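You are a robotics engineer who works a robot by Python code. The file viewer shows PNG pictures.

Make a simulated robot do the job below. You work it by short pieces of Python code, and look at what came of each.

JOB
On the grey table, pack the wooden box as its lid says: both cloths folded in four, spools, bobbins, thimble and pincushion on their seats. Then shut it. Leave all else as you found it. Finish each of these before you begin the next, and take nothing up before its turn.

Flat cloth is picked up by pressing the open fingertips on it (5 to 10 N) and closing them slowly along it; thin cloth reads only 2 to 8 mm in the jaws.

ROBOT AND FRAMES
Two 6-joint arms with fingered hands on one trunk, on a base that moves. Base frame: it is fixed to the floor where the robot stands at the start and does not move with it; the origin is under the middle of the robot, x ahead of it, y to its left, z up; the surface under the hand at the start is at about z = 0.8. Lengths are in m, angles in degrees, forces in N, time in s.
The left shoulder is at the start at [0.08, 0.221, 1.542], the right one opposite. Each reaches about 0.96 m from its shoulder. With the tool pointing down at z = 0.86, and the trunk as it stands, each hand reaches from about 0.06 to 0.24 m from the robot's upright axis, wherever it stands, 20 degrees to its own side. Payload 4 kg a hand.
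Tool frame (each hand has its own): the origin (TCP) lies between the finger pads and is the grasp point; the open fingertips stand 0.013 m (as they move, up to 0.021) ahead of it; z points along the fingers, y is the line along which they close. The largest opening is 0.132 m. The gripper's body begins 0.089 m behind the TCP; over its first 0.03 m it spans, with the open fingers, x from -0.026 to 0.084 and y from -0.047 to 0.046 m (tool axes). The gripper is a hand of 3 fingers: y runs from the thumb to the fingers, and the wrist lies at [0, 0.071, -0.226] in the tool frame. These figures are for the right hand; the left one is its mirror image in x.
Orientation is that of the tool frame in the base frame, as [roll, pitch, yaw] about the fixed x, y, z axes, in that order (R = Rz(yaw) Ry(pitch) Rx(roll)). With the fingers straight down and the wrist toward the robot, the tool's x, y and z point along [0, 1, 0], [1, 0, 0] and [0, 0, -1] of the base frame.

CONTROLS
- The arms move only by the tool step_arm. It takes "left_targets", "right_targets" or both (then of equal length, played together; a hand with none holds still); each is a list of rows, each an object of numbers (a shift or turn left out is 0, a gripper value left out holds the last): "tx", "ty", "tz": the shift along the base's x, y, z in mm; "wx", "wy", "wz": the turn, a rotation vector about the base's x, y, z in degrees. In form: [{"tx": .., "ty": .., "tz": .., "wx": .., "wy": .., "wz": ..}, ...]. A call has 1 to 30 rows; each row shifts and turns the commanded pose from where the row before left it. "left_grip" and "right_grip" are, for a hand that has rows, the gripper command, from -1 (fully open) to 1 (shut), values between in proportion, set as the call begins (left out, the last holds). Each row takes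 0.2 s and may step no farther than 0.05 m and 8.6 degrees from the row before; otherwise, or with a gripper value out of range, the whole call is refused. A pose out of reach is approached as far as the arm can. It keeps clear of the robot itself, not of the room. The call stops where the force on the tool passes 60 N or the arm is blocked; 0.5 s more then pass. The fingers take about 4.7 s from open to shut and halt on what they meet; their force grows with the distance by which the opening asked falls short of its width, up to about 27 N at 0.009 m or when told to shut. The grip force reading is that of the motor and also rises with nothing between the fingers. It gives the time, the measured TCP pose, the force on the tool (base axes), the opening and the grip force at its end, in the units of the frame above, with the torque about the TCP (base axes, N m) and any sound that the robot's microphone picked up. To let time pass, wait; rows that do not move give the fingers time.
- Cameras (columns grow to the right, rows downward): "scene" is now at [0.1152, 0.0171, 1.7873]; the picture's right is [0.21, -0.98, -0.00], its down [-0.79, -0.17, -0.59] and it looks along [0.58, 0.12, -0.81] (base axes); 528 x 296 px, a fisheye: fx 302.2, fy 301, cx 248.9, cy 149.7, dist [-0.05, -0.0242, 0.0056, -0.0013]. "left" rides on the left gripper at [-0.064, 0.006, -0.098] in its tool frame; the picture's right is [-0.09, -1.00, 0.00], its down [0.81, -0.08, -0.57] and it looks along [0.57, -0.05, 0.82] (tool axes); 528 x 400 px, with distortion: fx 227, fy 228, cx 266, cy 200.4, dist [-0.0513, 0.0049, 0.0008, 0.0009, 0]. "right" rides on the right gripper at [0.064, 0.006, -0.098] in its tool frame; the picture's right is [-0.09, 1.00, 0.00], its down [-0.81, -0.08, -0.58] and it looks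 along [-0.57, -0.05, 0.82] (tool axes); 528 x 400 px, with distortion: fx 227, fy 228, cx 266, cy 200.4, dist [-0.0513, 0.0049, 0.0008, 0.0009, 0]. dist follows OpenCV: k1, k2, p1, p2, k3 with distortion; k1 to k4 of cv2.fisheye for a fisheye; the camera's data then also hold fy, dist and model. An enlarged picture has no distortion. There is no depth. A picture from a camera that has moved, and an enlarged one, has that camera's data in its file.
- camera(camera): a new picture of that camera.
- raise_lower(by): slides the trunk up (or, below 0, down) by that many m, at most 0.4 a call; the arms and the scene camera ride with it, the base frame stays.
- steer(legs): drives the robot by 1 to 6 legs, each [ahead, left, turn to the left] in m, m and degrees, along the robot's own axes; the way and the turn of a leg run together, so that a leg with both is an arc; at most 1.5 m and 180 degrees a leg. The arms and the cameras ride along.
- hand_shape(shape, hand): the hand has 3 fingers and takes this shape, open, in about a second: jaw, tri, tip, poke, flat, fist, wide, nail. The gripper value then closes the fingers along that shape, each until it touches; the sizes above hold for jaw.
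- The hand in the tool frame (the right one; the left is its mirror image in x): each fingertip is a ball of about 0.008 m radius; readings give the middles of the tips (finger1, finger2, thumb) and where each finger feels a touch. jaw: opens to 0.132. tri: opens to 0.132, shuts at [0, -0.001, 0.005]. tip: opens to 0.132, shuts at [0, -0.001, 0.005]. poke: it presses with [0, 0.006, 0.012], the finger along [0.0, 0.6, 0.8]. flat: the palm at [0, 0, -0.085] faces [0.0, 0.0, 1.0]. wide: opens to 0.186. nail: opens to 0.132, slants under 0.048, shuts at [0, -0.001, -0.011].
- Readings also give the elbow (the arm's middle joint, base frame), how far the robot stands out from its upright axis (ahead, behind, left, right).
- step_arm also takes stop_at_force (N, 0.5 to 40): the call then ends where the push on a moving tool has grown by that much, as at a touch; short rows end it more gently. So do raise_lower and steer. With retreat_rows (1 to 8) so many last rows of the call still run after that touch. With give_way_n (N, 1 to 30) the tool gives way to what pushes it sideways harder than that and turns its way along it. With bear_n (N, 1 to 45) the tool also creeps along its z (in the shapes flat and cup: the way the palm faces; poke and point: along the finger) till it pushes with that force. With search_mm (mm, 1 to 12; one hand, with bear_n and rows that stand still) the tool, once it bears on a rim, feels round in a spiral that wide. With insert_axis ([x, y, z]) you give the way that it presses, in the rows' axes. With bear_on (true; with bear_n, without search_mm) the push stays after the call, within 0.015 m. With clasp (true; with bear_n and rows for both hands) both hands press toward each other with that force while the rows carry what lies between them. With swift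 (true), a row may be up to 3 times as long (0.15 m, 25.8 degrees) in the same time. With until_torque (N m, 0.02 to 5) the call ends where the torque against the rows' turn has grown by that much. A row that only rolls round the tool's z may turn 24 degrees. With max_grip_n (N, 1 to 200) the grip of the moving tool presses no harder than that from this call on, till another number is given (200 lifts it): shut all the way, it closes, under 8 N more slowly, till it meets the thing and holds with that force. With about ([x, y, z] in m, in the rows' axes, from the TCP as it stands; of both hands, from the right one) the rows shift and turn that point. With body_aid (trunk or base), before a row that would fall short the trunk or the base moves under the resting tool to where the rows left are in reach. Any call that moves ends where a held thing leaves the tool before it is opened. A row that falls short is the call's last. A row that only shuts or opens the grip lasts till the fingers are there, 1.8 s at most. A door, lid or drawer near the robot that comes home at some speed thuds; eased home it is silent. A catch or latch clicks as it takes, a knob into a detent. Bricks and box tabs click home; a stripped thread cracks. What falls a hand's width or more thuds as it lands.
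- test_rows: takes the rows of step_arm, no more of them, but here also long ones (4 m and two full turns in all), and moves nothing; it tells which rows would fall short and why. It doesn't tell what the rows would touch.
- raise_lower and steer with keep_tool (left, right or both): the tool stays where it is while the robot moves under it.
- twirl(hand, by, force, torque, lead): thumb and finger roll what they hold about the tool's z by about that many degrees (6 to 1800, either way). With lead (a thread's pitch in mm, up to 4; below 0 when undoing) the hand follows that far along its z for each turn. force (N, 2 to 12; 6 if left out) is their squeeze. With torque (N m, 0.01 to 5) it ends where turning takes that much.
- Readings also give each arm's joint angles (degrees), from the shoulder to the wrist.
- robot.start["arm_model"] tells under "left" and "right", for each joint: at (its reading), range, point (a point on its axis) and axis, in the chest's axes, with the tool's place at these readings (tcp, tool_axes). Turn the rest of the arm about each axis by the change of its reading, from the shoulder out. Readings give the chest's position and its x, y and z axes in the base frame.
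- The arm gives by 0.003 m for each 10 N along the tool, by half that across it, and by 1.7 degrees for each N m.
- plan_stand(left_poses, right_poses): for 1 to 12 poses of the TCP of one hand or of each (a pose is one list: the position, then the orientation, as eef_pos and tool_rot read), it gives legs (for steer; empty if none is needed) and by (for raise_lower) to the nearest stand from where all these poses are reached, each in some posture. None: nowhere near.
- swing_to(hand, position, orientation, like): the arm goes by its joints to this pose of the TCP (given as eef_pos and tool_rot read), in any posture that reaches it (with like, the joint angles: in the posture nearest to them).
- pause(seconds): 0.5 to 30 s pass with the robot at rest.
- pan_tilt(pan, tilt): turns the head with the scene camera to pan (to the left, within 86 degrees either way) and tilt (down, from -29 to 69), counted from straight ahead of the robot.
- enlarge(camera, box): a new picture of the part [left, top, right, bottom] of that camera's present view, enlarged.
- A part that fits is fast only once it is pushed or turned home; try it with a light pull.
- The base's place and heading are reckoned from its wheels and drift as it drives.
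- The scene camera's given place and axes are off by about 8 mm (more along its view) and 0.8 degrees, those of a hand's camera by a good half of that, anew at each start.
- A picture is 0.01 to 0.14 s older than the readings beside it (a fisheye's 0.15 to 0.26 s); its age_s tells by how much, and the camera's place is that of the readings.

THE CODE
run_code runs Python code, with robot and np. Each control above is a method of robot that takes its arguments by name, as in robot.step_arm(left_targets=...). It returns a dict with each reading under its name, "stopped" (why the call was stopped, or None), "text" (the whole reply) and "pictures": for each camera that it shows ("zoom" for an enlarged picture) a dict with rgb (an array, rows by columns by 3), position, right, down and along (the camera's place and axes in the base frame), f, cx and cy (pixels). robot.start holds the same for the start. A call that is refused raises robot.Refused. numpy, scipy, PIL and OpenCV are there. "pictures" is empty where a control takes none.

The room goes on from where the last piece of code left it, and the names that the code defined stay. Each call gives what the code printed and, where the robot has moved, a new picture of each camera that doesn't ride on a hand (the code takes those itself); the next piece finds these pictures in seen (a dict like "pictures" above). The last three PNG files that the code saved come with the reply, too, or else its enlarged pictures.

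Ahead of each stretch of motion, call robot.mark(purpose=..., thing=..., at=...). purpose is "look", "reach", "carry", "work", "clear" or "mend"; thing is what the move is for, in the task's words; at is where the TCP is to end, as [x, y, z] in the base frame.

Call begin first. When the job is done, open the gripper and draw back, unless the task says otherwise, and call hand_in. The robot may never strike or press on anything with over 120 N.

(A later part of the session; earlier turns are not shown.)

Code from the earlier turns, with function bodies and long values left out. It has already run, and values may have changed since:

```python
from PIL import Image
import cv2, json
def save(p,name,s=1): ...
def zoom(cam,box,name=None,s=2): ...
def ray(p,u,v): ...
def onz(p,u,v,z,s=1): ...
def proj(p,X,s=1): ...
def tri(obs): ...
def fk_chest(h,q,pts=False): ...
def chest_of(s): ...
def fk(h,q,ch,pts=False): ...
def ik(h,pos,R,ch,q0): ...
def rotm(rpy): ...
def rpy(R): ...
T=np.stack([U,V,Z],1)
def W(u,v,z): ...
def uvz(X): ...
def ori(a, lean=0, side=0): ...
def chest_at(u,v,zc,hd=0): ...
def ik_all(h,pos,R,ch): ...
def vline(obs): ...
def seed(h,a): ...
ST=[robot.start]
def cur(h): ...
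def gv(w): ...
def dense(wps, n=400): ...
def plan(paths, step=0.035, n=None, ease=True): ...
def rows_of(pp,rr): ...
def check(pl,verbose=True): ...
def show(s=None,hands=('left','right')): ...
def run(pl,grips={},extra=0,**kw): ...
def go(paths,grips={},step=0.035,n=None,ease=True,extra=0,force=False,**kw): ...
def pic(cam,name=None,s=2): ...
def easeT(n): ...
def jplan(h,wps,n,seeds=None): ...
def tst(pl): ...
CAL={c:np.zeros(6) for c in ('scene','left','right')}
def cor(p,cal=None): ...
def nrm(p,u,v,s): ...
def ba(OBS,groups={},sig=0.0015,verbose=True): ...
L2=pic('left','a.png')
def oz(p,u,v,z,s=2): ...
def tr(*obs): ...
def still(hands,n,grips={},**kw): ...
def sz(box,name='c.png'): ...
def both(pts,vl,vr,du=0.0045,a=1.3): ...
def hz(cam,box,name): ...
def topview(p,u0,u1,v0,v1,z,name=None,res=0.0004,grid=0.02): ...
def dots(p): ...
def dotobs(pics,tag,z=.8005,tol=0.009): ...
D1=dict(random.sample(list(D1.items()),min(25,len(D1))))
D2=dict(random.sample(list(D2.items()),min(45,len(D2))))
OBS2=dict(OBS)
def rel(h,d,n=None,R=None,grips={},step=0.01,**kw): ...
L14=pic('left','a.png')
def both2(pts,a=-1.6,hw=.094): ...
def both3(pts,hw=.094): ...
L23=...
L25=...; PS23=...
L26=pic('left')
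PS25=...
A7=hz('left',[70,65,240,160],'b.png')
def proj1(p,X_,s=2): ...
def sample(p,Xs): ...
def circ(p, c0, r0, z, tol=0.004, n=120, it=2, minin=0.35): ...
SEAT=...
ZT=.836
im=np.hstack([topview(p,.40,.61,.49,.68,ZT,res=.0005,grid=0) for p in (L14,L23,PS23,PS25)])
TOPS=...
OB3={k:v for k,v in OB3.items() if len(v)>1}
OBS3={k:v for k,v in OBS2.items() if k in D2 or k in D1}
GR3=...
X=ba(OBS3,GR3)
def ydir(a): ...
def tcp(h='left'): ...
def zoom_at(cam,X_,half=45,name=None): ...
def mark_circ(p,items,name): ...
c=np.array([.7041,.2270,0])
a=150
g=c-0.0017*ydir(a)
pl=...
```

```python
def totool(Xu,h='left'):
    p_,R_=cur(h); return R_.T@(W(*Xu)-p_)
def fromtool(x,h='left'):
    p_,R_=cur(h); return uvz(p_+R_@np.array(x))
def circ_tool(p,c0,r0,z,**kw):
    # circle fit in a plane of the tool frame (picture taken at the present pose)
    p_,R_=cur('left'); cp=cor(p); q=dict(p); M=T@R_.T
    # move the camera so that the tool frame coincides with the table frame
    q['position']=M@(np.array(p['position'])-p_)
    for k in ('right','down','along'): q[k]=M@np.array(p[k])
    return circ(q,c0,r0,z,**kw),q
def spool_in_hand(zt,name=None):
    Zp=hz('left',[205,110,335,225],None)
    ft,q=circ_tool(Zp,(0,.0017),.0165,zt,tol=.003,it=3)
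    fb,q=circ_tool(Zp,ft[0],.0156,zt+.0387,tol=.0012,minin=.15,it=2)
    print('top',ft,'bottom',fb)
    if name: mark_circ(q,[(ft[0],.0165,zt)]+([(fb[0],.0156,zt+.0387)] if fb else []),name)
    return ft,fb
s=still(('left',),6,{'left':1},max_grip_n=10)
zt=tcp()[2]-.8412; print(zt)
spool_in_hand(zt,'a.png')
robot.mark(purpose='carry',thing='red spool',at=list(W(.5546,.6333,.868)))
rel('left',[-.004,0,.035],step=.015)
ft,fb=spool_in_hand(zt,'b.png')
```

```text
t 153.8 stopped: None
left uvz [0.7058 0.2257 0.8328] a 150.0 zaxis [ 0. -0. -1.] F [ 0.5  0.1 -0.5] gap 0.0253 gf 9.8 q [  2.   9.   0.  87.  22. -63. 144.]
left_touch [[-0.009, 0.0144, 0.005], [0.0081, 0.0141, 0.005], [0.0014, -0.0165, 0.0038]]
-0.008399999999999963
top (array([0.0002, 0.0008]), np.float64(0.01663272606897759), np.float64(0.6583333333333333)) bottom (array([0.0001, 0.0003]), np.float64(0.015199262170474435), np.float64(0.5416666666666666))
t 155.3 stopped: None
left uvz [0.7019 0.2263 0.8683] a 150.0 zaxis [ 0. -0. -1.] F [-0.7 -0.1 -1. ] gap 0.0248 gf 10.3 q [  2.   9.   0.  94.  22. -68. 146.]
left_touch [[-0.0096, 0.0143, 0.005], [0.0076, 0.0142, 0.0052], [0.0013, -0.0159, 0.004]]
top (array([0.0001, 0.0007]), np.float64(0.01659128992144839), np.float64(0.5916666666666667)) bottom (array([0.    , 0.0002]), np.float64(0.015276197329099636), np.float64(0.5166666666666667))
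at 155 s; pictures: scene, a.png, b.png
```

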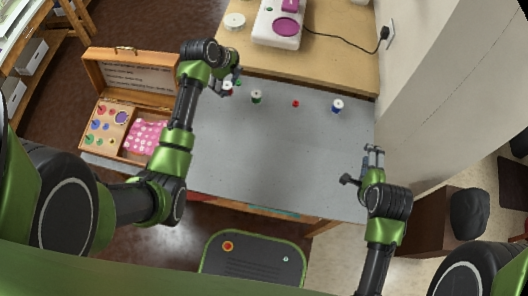

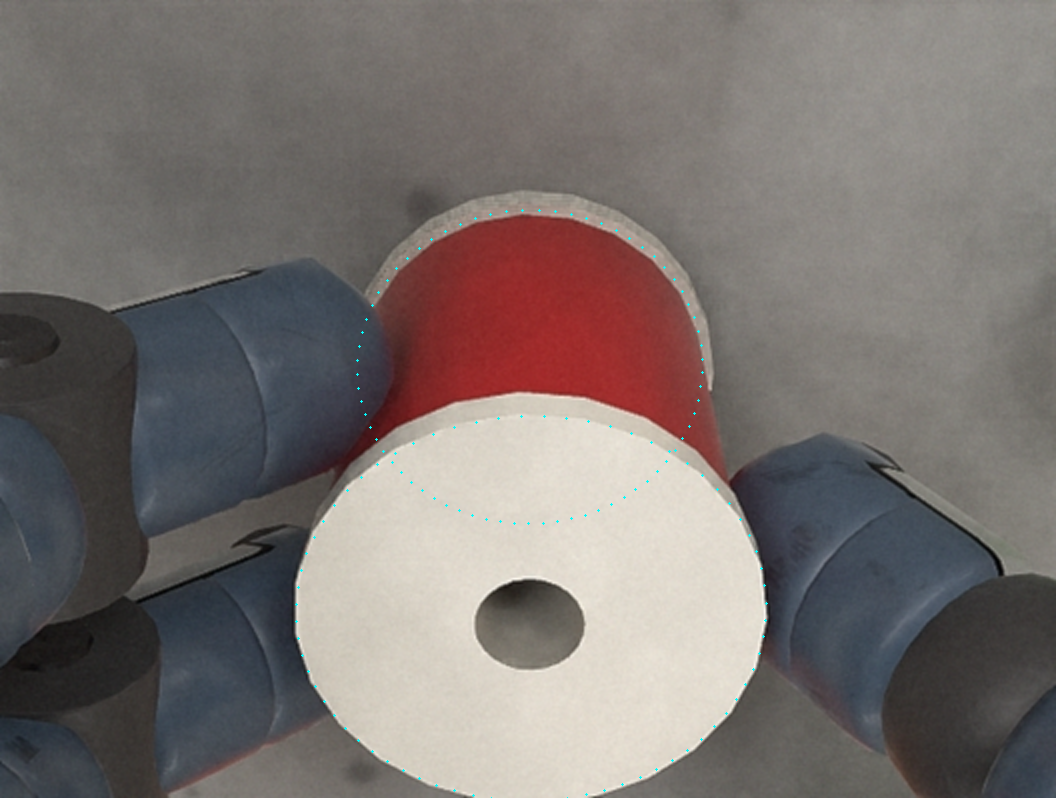

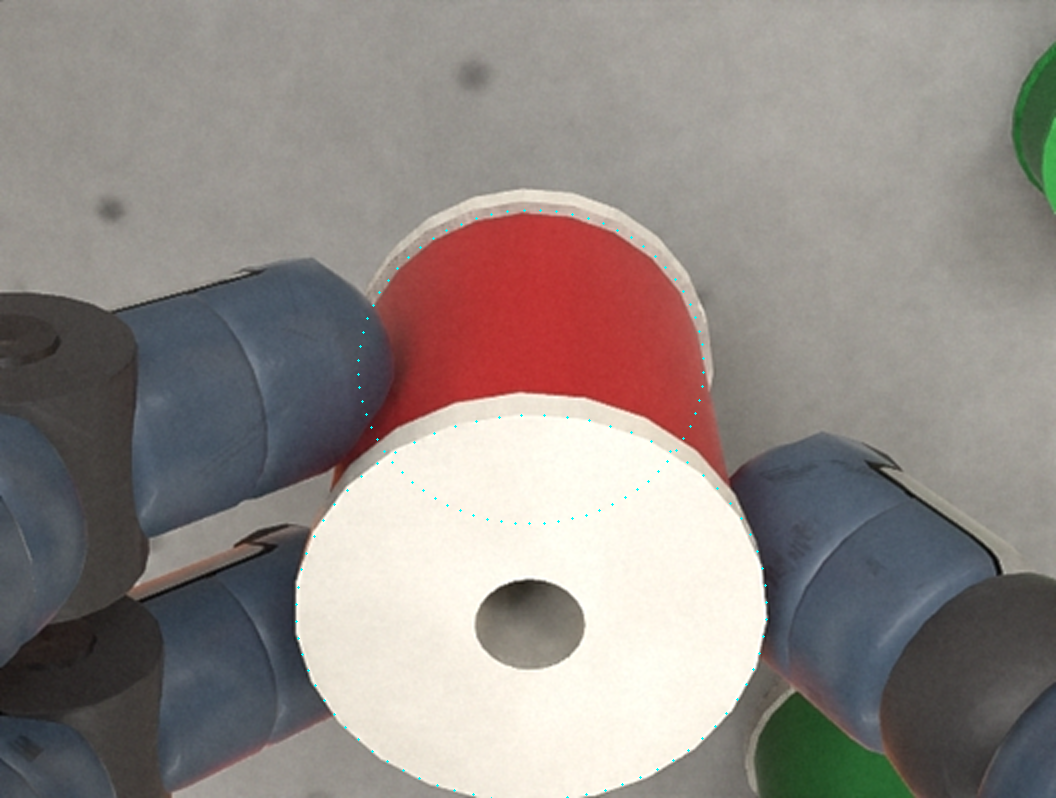

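```python
def seatfit(k,r0,name=None,half=60,c0=None):
    c0=uvz(X['seat_'+k]) if c0 is None else c0
    Zp=zoom_at('left',(c0[0],c0[1],.8358),half); f=circ(Zp,c0,r0,.8358,tol=.003,it=3,minin=.25)
    print('seat',k,f)
    if name: mark_circ(Zp,[(f[0] if f else c0,r0,.8358),(f[0] if f else c0,.0022,.867 if k[0]=='p' else .848)],name)
    return f
pl=plan({'left':[(W(.61,.232,.915),ori(156)),(W(.525,.30,.928),ori(165)),(W(.515,.50,.928),ori(170)),(W(.543,.615,.92),ori(172)),(W(.5551,.6333,.9075),ori(172))]},step=.035); check(pl)
if tst(pl):
    run(pl)
    f=seatfit('pr',.0193,'a.png'); ft,fb=spool_in_hand(zt); print('spool bottom',fromtool((*fb[0],zt+.041)))
    L28=pic('left','b.png')
```

```text
left n 21 max err 0.0 qmin [  2. -15.   0.  88.  17. -90. 121.] qmax [ 54.  18.   0. 128.  35. -68. 156.]
every row is in reach
t 160.0 stopped: None
left uvz [0.5553 0.6338 0.9068] a 172.1 zaxis [-0.003  0.002 -1.   ] F [-0.3 -0.6 -0.1] gap 0.0245 gf 9.9 q [ 54.  17.   0.  89.  35. -86. 121.]
left_touch [[-0.0087, 0.0144, 0.0046], [0.0078, 0.0142, 0.0054], [0.0011, -0.0158, 0.0041]]
seat pr (array([0.5546, 0.6341]), np.float64(0.019384834469115667), np.float64(0.7333333333333333))
top (array([0.    , 0.0009]), np.float64(0.016585219227073768), np.float64(0.7)) bottom (array([0.0005, 0.0004]), np.float64(0.015733846921940367), np.float64(0.5666666666666667))
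spool bottom [0.5547 0.6335 0.8742]
at 160 s; pictures: scene, a.png, b.png
```

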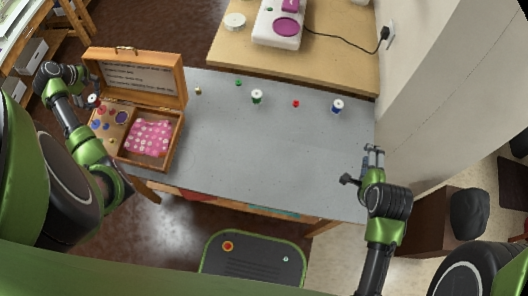

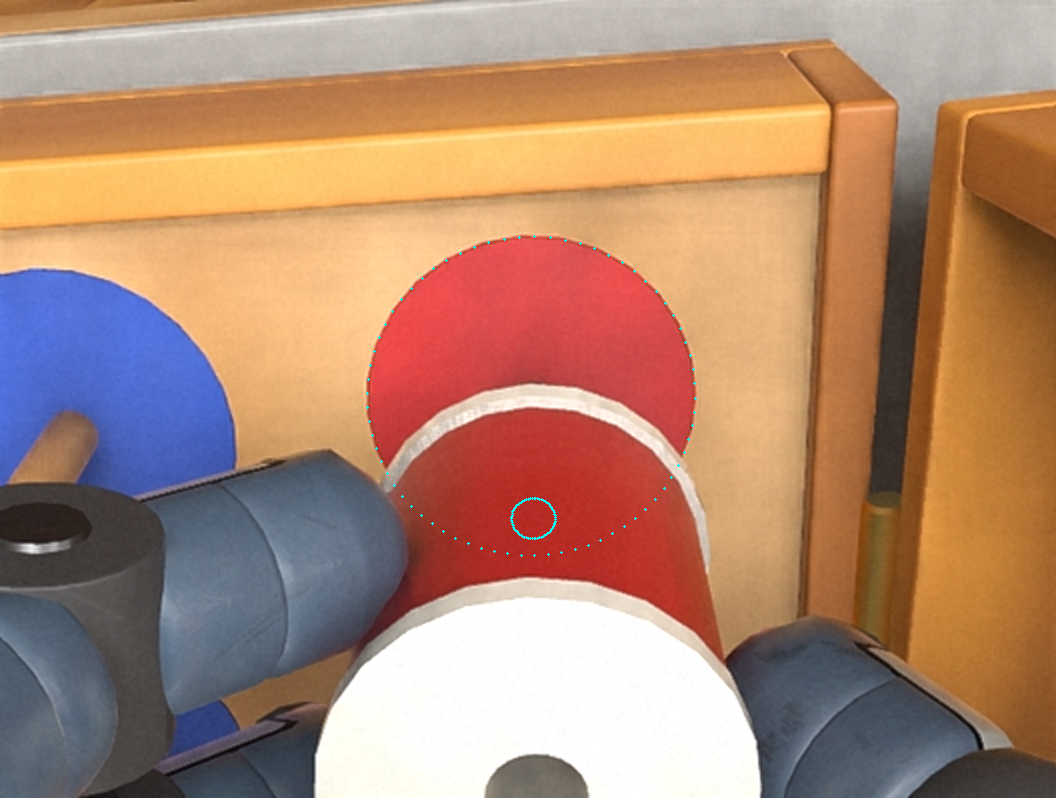

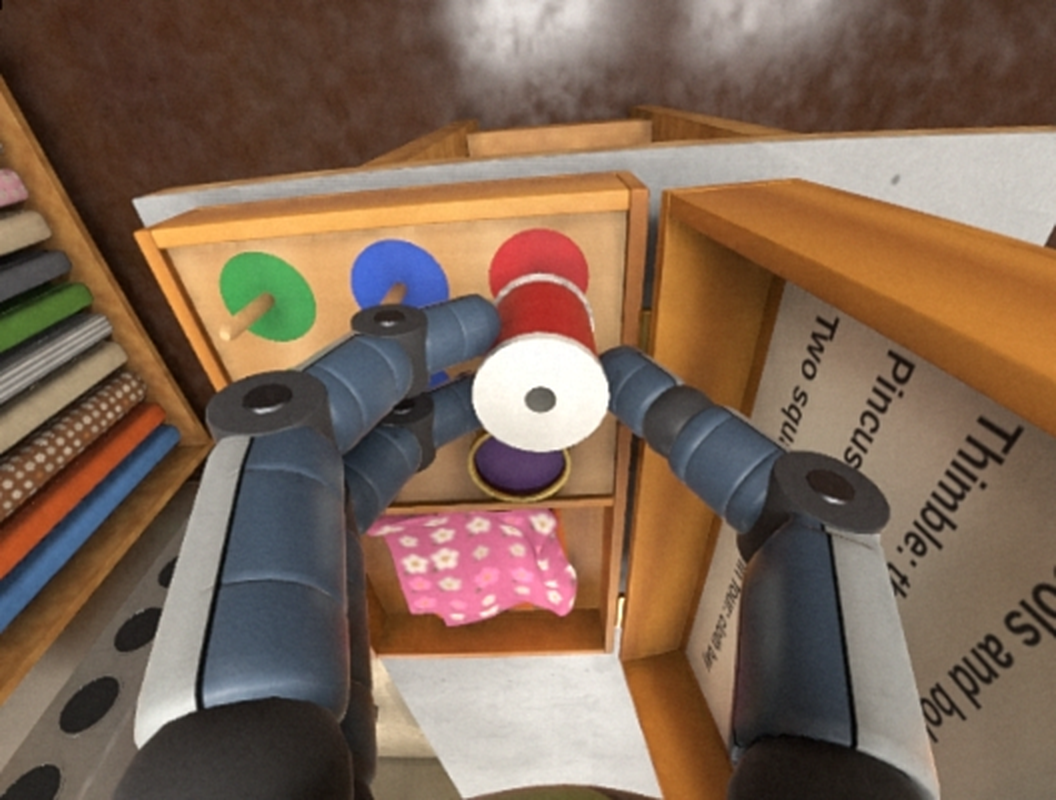

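```python
def down(z,dxy=(0,0),f=4,n=None):
    d=z-tcp()[2]; n=n or max(2,int(np.ceil(abs(d)/.005)))
    dx=W(dxy[0],dxy[1],0)*1000
    rows=[dict(tx=float(dx[0]) if i==0 else 0.,ty=float(dx[1]) if i==0 else 0.,tz=float(d/n*1000)) for i in range(n)]
    s=robot.step_arm(left_targets=rows,stop_at_force=f); ST.append(s); show(s,('left',)); return s
s=down(.8675)
L29=pic('left','a.png'); ft,fb=spool_in_hand(zt)
```

```text
t 162.2 stopped: None
left uvz [0.5557 0.6338 0.8681] a 172.1 zaxis [-0.003  0.002 -1.   ] F [ 0.  -0.3  0.2] gap 0.0245 gf 9.7 q [ 54.  17.   0.  83.  35. -80. 118.]
left_touch [[-0.0088, 0.0139, 0.005], [0.008, 0.0136, 0.0052], [0.0009, -0.0164, 0.0032]]
top (array([0.0001, 0.0009]), np.float64(0.016558911581683825), np.float64(0.7416666666666667)) bottom (array([-0.0002,  0.0007]), np.float64(0.015273000869697326), np.float64(0.48333333333333334))
at 162 s; pictures: scene, a.png
```

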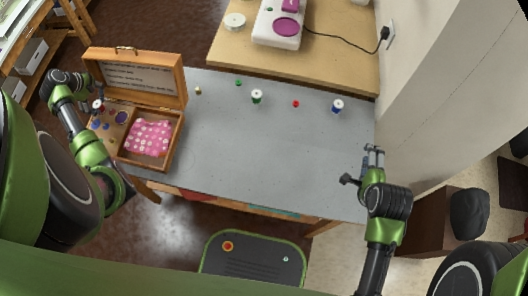

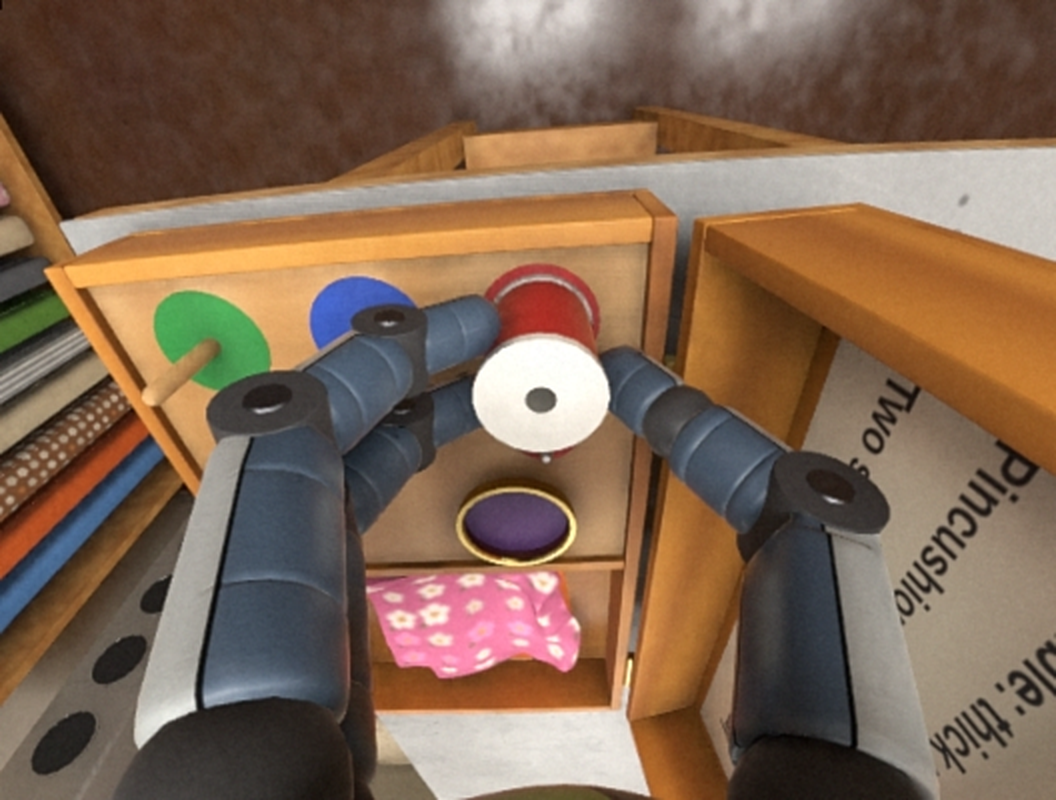

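```python
def release(w,n=3):
    return still(('left',),n,{'left':gv(w)})
robot.mark(purpose='clear',thing='red spool',at=list(W(.55,.63,.905)))
release(.040,2)
c=uvz(X['top_bs']); a=120; g=c-0.0008*ydir(a); p0=tcp()
pl=plan({'left':[(W(p0[0],p0[1],.90),ori(172)),(W(.53,.59,.922),ori(170)),(W(.515,.42,.925),ori(160)),(W(.535,.26,.92),ori(148))]},step=.04)
pl2=plan({'left':[(W(p0[0],p0[1],.90),ori(172)),(W(.53,.59,.922),ori(170)),(W(.515,.42,.925),ori(160)),(W(.545,.22,.92),ori(146)),(W(.68,-.04,.895),ori(125)),(W(g[0],g[1],.865),ori(a))]},n=29); check(pl2)
if tst(pl2):
    robot.mark(purpose='reach',thing='blue spool',at=list(W(g[0],g[1],.8325)))
    run(pl2,{'left':gv(.046)})
    Z1=zoom_at('left',(c[0],c[1],.825),65); f=circ(Z1,c,.0165,.8412); print('top before',f)
    mark_circ(Z1,[(c,.0165,.8412),(c,.0165,.8005)],'a.png'); PS26=sz([60,80,170,170],'c.png')
```

```text
t 164.1 stopped: None
left uvz [0.5548 0.6342 0.8676] a 172.1 zaxis [-0.003  0.002 -1.   ] F [-0.2  0.  -0.4] gap 0.0382 gf 0.0 q [ 54.  17.   0.  83.  35. -81. 118.]
left n 29 max err 0.0 qmin [-31. -13.   0.  51.  17. -92. 118.] qmax [ 54.  36.   0. 126.  35. -54. 154.]
every row is in reach
t 170.7 stopped: None
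left uvz [ 0.7425 -0.1209  0.8659] a 120.3 zaxis [ 0.002 -0.001 -1.   ] F [-0.2 -0.3 -0.6] gap 0.044 gf 0.2 q [-31.  35.   0.  54.  22. -54. 144.]
top before (array([ 0.7424, -0.1187]), np.float64(0.016548712997490708), np.float64(0.7666666666666667))
at 171 s; pictures: scene, a.png, c.png
```

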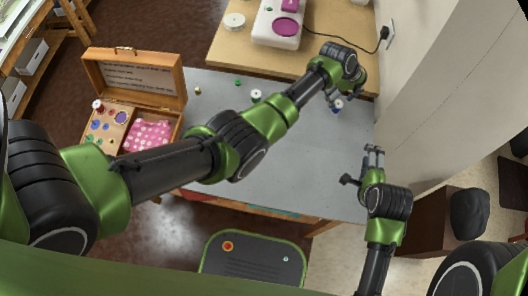

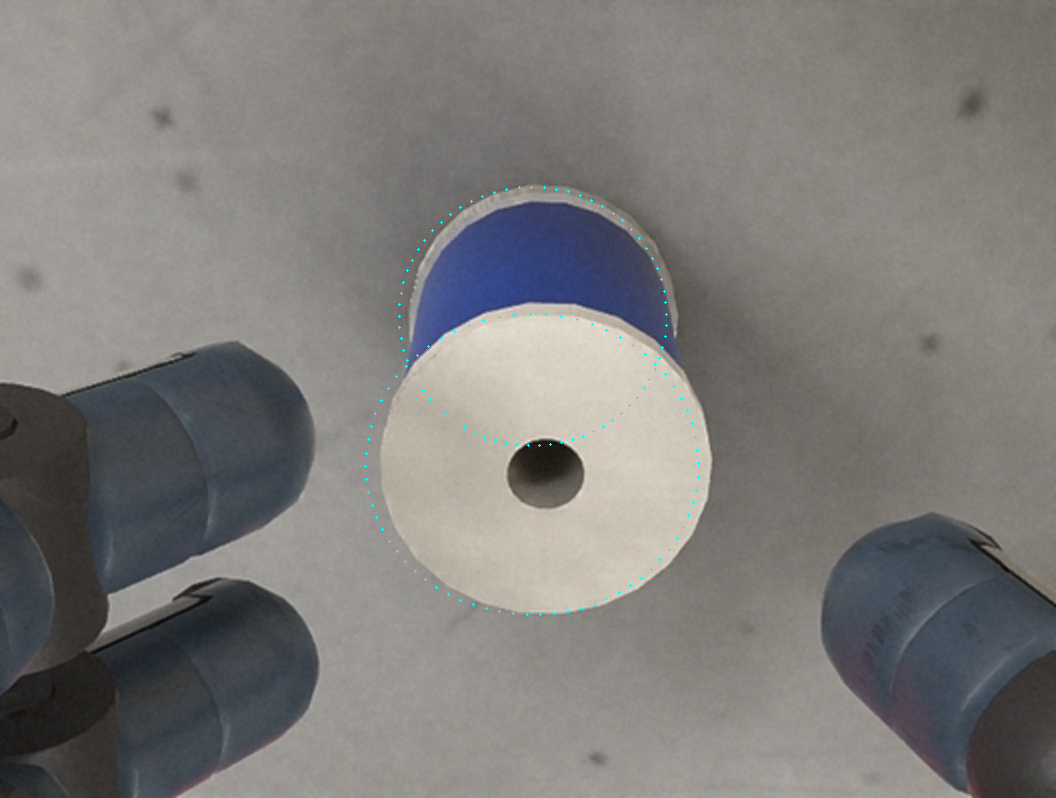

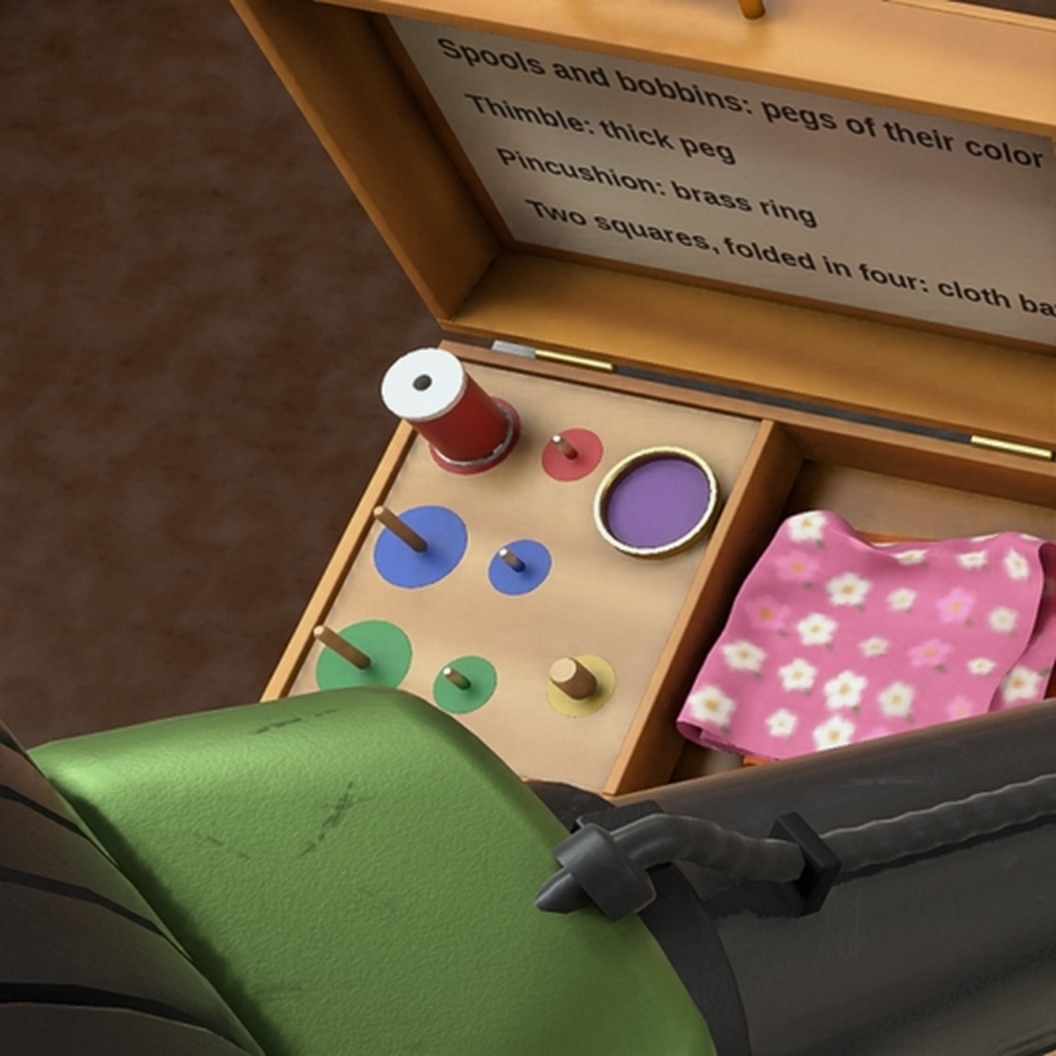

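```python
def grasp_spool(c,a):
    g=np.array([c[0],c[1],0])-0.0008*ydir(a)
    pl=plan({'left':[(W(g[0],g[1],.858),ori(a)),(W(g[0],g[1],.8322),ori(a))]},step=.012); run(pl)
    still(('left',),5,{'left':1},max_grip_n=10)
    zt=tcp()[2]-.8412; ft,fb=spool_in_hand(zt); return zt,ft,fb
def aim(seat,off,a,z):
    R_=T.T@ori(a); q=np.array([seat[0],seat[1],0])-R_@np.array([off[0],off[1],0]); return W(q[0],q[1],z),ori(a)
zt,ft,fb=grasp_spool(f[0],120)
off=(ft[0]+fb[0])/2; p0=tcp(); seat=uvz(X['seat_pb'])+[0,.0004,0]
robot.mark(purpose='carry',thing='blue spool',at=list(W(seat[0],seat[1],.868)))
pl=plan({'left':[(W(p0[0]-.003,p0[1]+.003,.865),ori(120)),(W(.67,-.02,.905),ori(124)),(W(.53,.22,.925),ori(135)),(W(.50,.45,.928),ori(135)),(W(.499,.60,.922),ori(135)),aim(seat,off,135,.9075)]},n=29); check(pl)
if tst(pl):
    run(pl)
    f=seatfit('pb',.0193,'a.png'); ft,fb=spool_in_hand(zt); print('spool bottom',fromtool((*fb[0],zt+.041)),'top',fromtool((*ft[0],zt)))
```

```text
t 172.8 stopped: None
left uvz [ 0.7428 -0.1174  0.8316] a 119.8 zaxis [-0.  0. -1.] F [-0.2 -0.7 -0.1] gap 0.044 gf 0.0 q [-31.  37.   0.  45.  25. -48. 140.]
t 174.7 stopped: None
left uvz [ 0.743  -0.1175  0.8315] a 119.8 zaxis [-0.  0. -1.] F [-0.1 -0.6 -0.4] gap 0.0248 gf 10.3 q [-31.  37.   0.  45.  25. -48. 140.]
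left_touch [[-0.0081, 0.0142, 0.0049], [0.0098, 0.015, 0.0054], [0.0006, -0.0154, 0.0038]]
top (array([0.0018, 0.0007]), np.float64(0.016558137228635646), np.float64(0.525)) bottom (array([0.0023, 0.0004]), np.float64(0.015994949398910076), np.float64(0.5333333333333333))
left n 29 max err 0.0 qmin [ -31.  -13.    0.   43.   20. -113.   88.] qmax [ 60.  38.   0. 127.  43. -47. 149.]
every row is in reach
t 181.7 stopped: None
left uvz [0.5014 0.6347 0.9075] a 134.9 zaxis [-0.001 -0.004 -1.   ] F [-0.  -0.8 -1.1] gap 0.0248 gf 10.2 q [  60.   20.    0.   85.   42. -111.   88.]
left_touch [[-0.0077, 0.0145, 0.0046], [0.0084, 0.0151, 0.0048], [-0.0009, -0.0142, 0.0032]]
seat pb (array([0.4994, 0.6332]), np.float64(0.019316968527966227), np.float64(0.7166666666666667))
top (array([0.0018, 0.001 ]), np.float64(0.016556682213539276), np.float64(0.5583333333333333)) bottom (array([0.0019, 0.0005]), np.float64(0.0156958183419978), np.float64(0.525))
spool bottom [0.4996 0.6335 0.8762] top [0.4994 0.6342 0.9172]
at 182 s; pictures: scene, a.png
```

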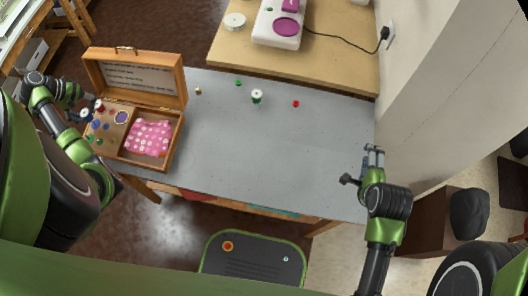

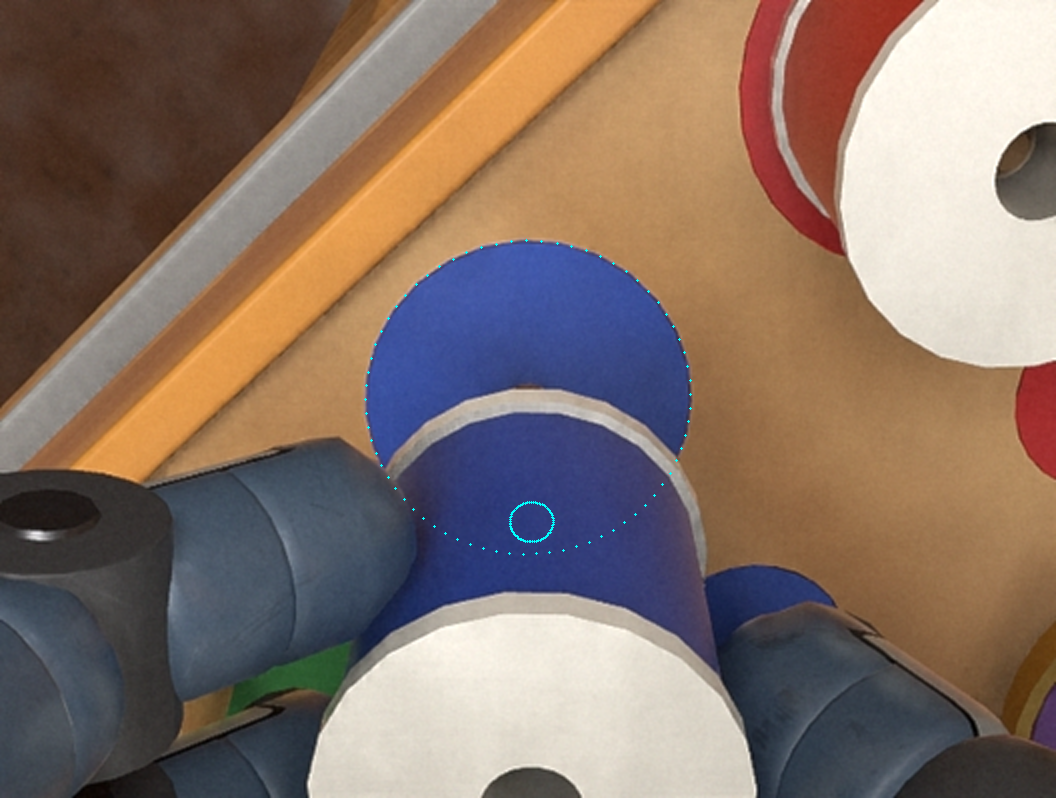

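```python
zs=.8358+(zt+.0407)-.0006
s=down(zs,(-.0002,-.0003)); ft2,fb2=spool_in_hand(zt); L29=pic('left','b.png')
okk=tcp()[2]<zs+.002 and abs(ft2[1]-ft[1])<.00025 and np.linalg.norm(ft2[0]-ft[0])<.0012
print('seated',okk)
if okk:
    robot.mark(purpose='clear',thing='blue spool',at=list(W(.5,.63,.905)))
    release(.041,2)
    c=uvz(X['top_gs']); a=140; g=c-0.0008*ydir(a); p0=tcp()
    pl2=plan({'left':[(W(p0[0],p0[1],.90),ori(135)),(W(.50,.58,.92),ori(138)),(W(.51,.40,.922),ori(142)),(W(.56,.23,.915),ori(142)),(W(.68,.15,.89),ori(140)),(W(g[0],g[1],.865),ori(a))]},n=24); check(pl2)
    if tst(pl2):
        robot.mark(purpose='reach',thing='green spool',at=list(W(g[0],g[1],.8325)))
        run(pl2,{'left':gv(.046)})
        Z1=zoom_at('left',(c[0],c[1],.825),65); f=circ(Z1,c,.0165,.8412); print('top before',f)
        mark_circ(Z1,[(c,.0165,.8412),(c,.0165,.8005)],'a.png'); PS26=sz([60,80,170,170],'c.png')
```

```text
t 184.2 stopped: None
left uvz [0.5008 0.6334 0.8669] a 134.9 zaxis [-0.001 -0.004 -1.   ] F [-0.5 -0.6  0.7] gap 0.0248 gf 9.4 q [  60.   19.    0.   79.   40. -106.   84.]
left_touch [[-0.0076, 0.0141, 0.0053], [0.0096, 0.0153, 0.0051], [0.0002, -0.0151, 0.0038]]
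top (array([0.002 , 0.0008]), np.float64(0.016585013764521282), np.float64(0.6666666666666666)) bottom (array([0.0023, 0.0003]), np.float64(0.015939706777843125), np.float64(0.5))
seated True
t 185.6 stopped: None
left uvz [0.5008 0.6334 0.8664] a 134.9 zaxis [-0.001 -0.004 -1.   ] F [-0.6 -0.1 -0.5] gap 0.04 gf 0.0 q [  60.   19.    0.   79.   40. -106.   84.]
left n 24 max err 0.0 qmin [  -8.  -11.    0.   78.   22. -111.   84.] qmax [ 60.  20.   0. 124.  43. -67. 147.]
every row is in reach
t 191.5 stopped: None
left uvz [0.7128 0.1385 0.8649] a 140.2 zaxis [-0.001  0.001 -1.   ] F [0.  0.  0.2] gap 0.0445 gf 0.0 q [ -8.  12.   0.  89.  22. -67. 146.]
top before (array([0.7132, 0.1392]), np.float64(0.016843422026871276), np.float64(0.7416666666666667))
at 191 s; pictures: scene, b.png, a.png, c.png
```

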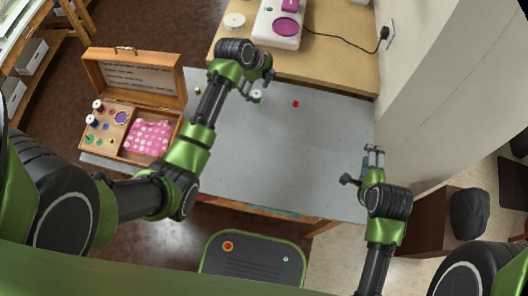

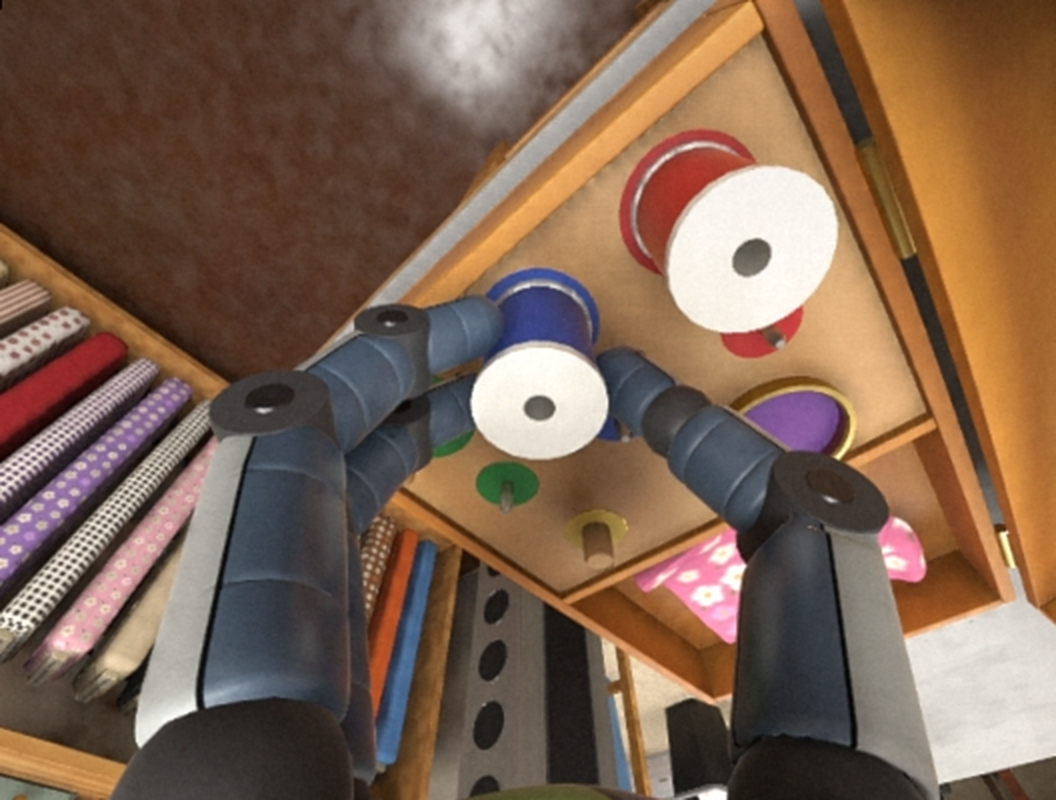

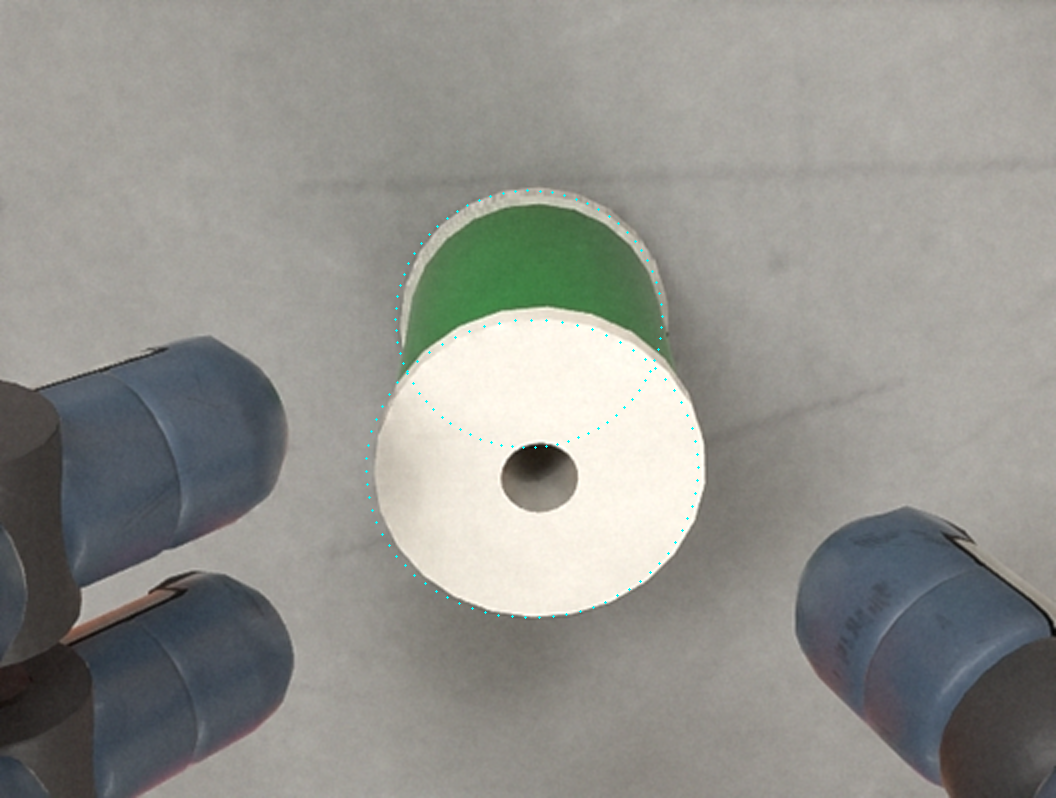

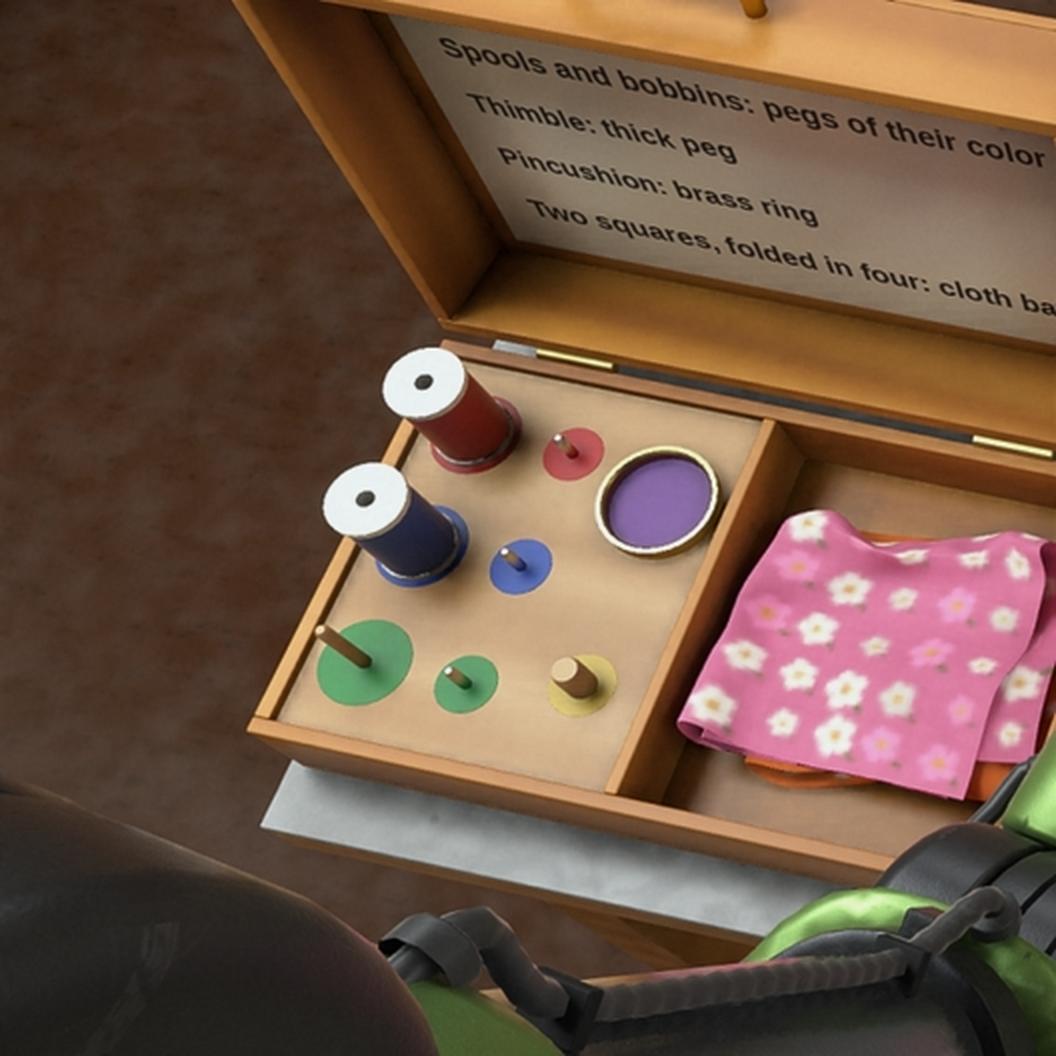

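```python
zt,ft,fb=grasp_spool((.7129,.1389),140)
off=(ft[0]+fb[0])/2; p0=tcp(); seat=uvz(X['seat_pg'])+[0,.0005,0]
robot.mark(purpose='carry',thing='green spool',at=list(W(seat[0],seat[1],.868)))
pl=plan({'left':[(W(p0[0]-.004,p0[1]+.002,.865),ori(140)),(W(.62,.20,.905),ori(143)),(W(.51,.33,.918),ori(148)),(W(.46,.50,.916),ori(148)),(W(.447,.60,.911),ori(145)),aim(seat,off,143,.9065)]},n=24); check(pl)
if tst(pl):
    run(pl)
    f=seatfit('pg',.0193,'a.png'); ft,fb=spool_in_hand(zt); print('spool bottom',fromtool((*fb[0],zt+.041)),'top',fromtool((*ft[0],zt)))
```

```text
t 192.8 stopped: None
left uvz [0.7135 0.1386 0.8323] a 140.2 zaxis [-0.001  0.001 -1.   ] F [-0.1 -0.6  0.1] gap 0.0445 gf 0.0 q [ -8.  12.   0.  83.  23. -62. 143.]
t 194.9 stopped: None
left uvz [0.7134 0.1386 0.8322] a 140.2 zaxis [-0.001  0.001 -1.   ] F [-0.1 -0.6  0. ] gap 0.025 gf 10.6 q [ -8.  12.   0.  83.  23. -62. 143.]
left_touch [[-0.0094, 0.0142, 0.0051], [0.0078, 0.0141, 0.0043], [-0.0001, -0.0144, 0.0039]]
top (array([0.0005, 0.0004]), np.float64(0.016606974315398204), np.float64(0.5916666666666667)) bottom (array([ 0.0005, -0.0001]), np.float64(0.015349326784556068), np.float64(0.5416666666666666))
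left n 24 max err 0.0 qmin [  -8.  -14.    0.   82.   22. -111.   91.] qmax [ 66.  15.   0. 126.  43. -62. 147.]
every row is in reach
t 201.0 stopped: None
left uvz [0.4453 0.6329 0.9062] a 142.6 zaxis [ 0.001 -0.001 -1.   ] F [-0.5 -0.1 -0.6] gap 0.025 gf 9.5 q [  66.   14.    0.   93.   42. -112.   91.]
left_touch [[-0.0092, 0.015, 0.0052], [0.0088, 0.0136, 0.0051], [0.0001, -0.0151, 0.0038]]
seat pg (array([0.4446, 0.6325]), np.float64(0.01927309383515225), np.float64(0.7416666666666667))
top (array([0.0007, 0.0005]), np.float64(0.016637507745614583), np.float64(0.675)) bottom (array([0.0011, 0.0001]), np.float64(0.015766626820040888), np.float64(0.55))
spool bottom [0.4447 0.632  0.8742] top [0.4445 0.6326 0.9152]
at 201 s; pictures: scene, a.png
```

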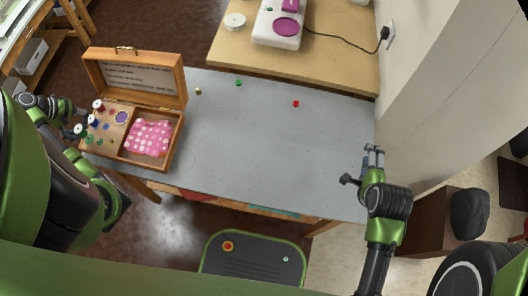

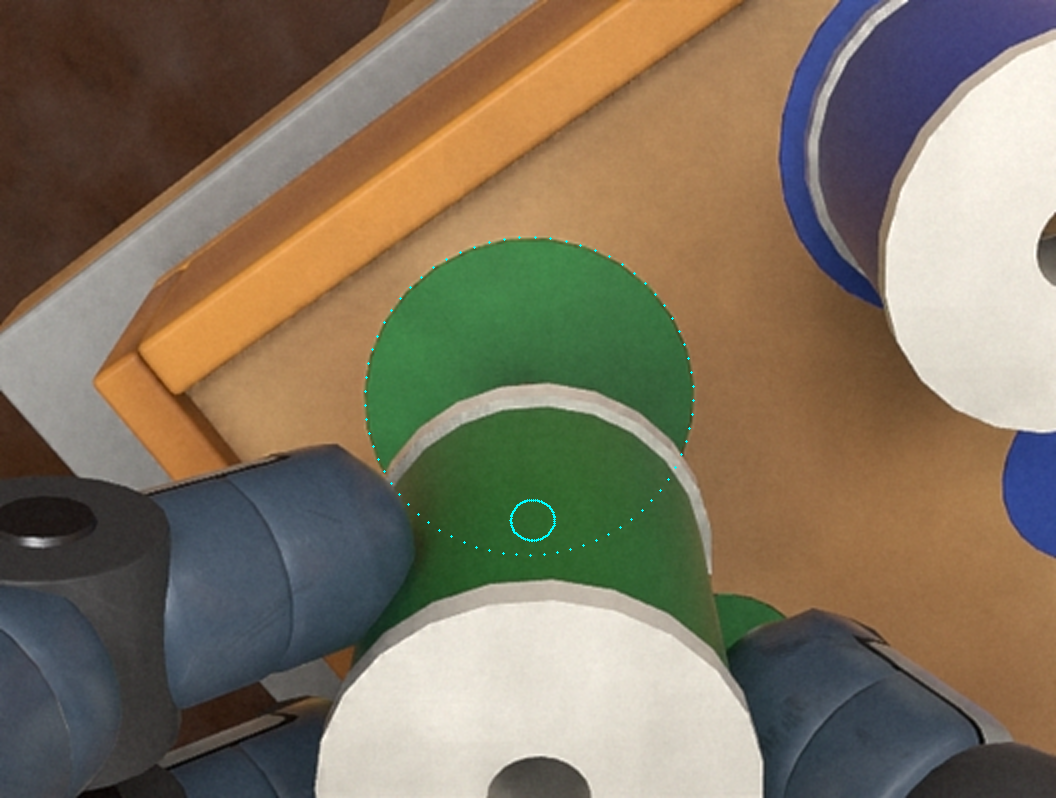

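```python
zs=.8358+(zt+.0407)-.0006
s=down(zs,(0,.0001)); ft2,fb2=spool_in_hand(zt); L29=pic('left','b.png')
okk=tcp()[2]<zs+.002 and abs(ft2[1]-ft[1])<.00025 and np.linalg.norm(ft2[0]-ft[0])<.0012
print('seated',okk)
if okk:
    robot.mark(purpose='clear',thing='green spool',at=list(W(.445,.63,.90)))
    release(.039,2)
    c=uvz(X['top_rb']); a=130; g=c-0.002*ydir(a); p0=tcp()
    pl2=plan({'left':[(W(p0[0],p0[1],.90),ori(143)),(W(.46,.57,.912),ori(147)),(W(.50,.38,.912),ori(146)),(W(.57,.19,.90),ori(140)),(W(.69,.04,.865),ori(132)),(W(g[0],g[1],.838),ori(a))]},n=28); check(pl2)
    if tst(pl2):
        robot.mark(purpose='reach',thing='red bobbin',at=list(W(g[0],g[1],.815)))
        run(pl2,{'left':gv(.032)})
        Z1=zoom_at('left',(c[0],c[1],.808),50); f=circ(Z1,c,.0102,.8107,tol=.003); print('top before',f, circ(Z1,f[0],.0031,.8107,tol=.0012))
        mark_circ(Z1,[(f[0],.0102,.8107),(f[0],.0102,.8003)],'a.png'); PS26=sz([60,80,170,170],'c.png')
```

```text
t 203.1 stopped: None
left uvz [0.4456 0.6326 0.8676] a 142.5 zaxis [ 0.001 -0.001 -1.   ] F [-0.1  0.1  0.9] gap 0.025 gf 9.8 q [  66.   14.    0.   87.   41. -107.   86.]
left_touch [[-0.0089, 0.0136, 0.0053], [0.008, 0.0135, 0.0049], [0.0005, -0.0148, 0.0039]]
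top (array([0.0008, 0.0006]), np.float64(0.016608338534678867), np.float64(0.625)) bottom (array([ 0.0016, -0.0002]), np.float64(0.016251774690242964), np.float64(0.5))
seated True
t 204.4 stopped: None
left uvz [0.4453 0.6324 0.8672] a 142.6 zaxis [ 0.001 -0.001 -1.   ] F [-0.4  0.3  0.3] gap 0.0393 gf 0.0 q [  66.   14.    0.   87.   41. -107.   86.]
left n 28 max err 0.0 qmin [ -21.  -13.    0.   70.   20. -110.   87.] qmax [ 66.  22.   0. 124.  42. -58. 150.]
every row is in reach
t 210.7 stopped: None
left uvz [0.7289 0.0116 0.8381] a 130.2 zaxis [ 0.004  0.001 -1.   ] F [-0.8 -0.1 -0.9] gap 0.0315 gf 0.0 q [-21.  21.   0.  72.  22. -58. 145.]
top before (array([0.7282, 0.013 ]), np.float64(0.010305069341543538), np.float64(0.9166666666666666)) (array([0.7281, 0.013 ]), np.float64(0.0032522021821572646), np.float64(1.0))
at 211 s; pictures: scene, b.png, a.png, c.png
```

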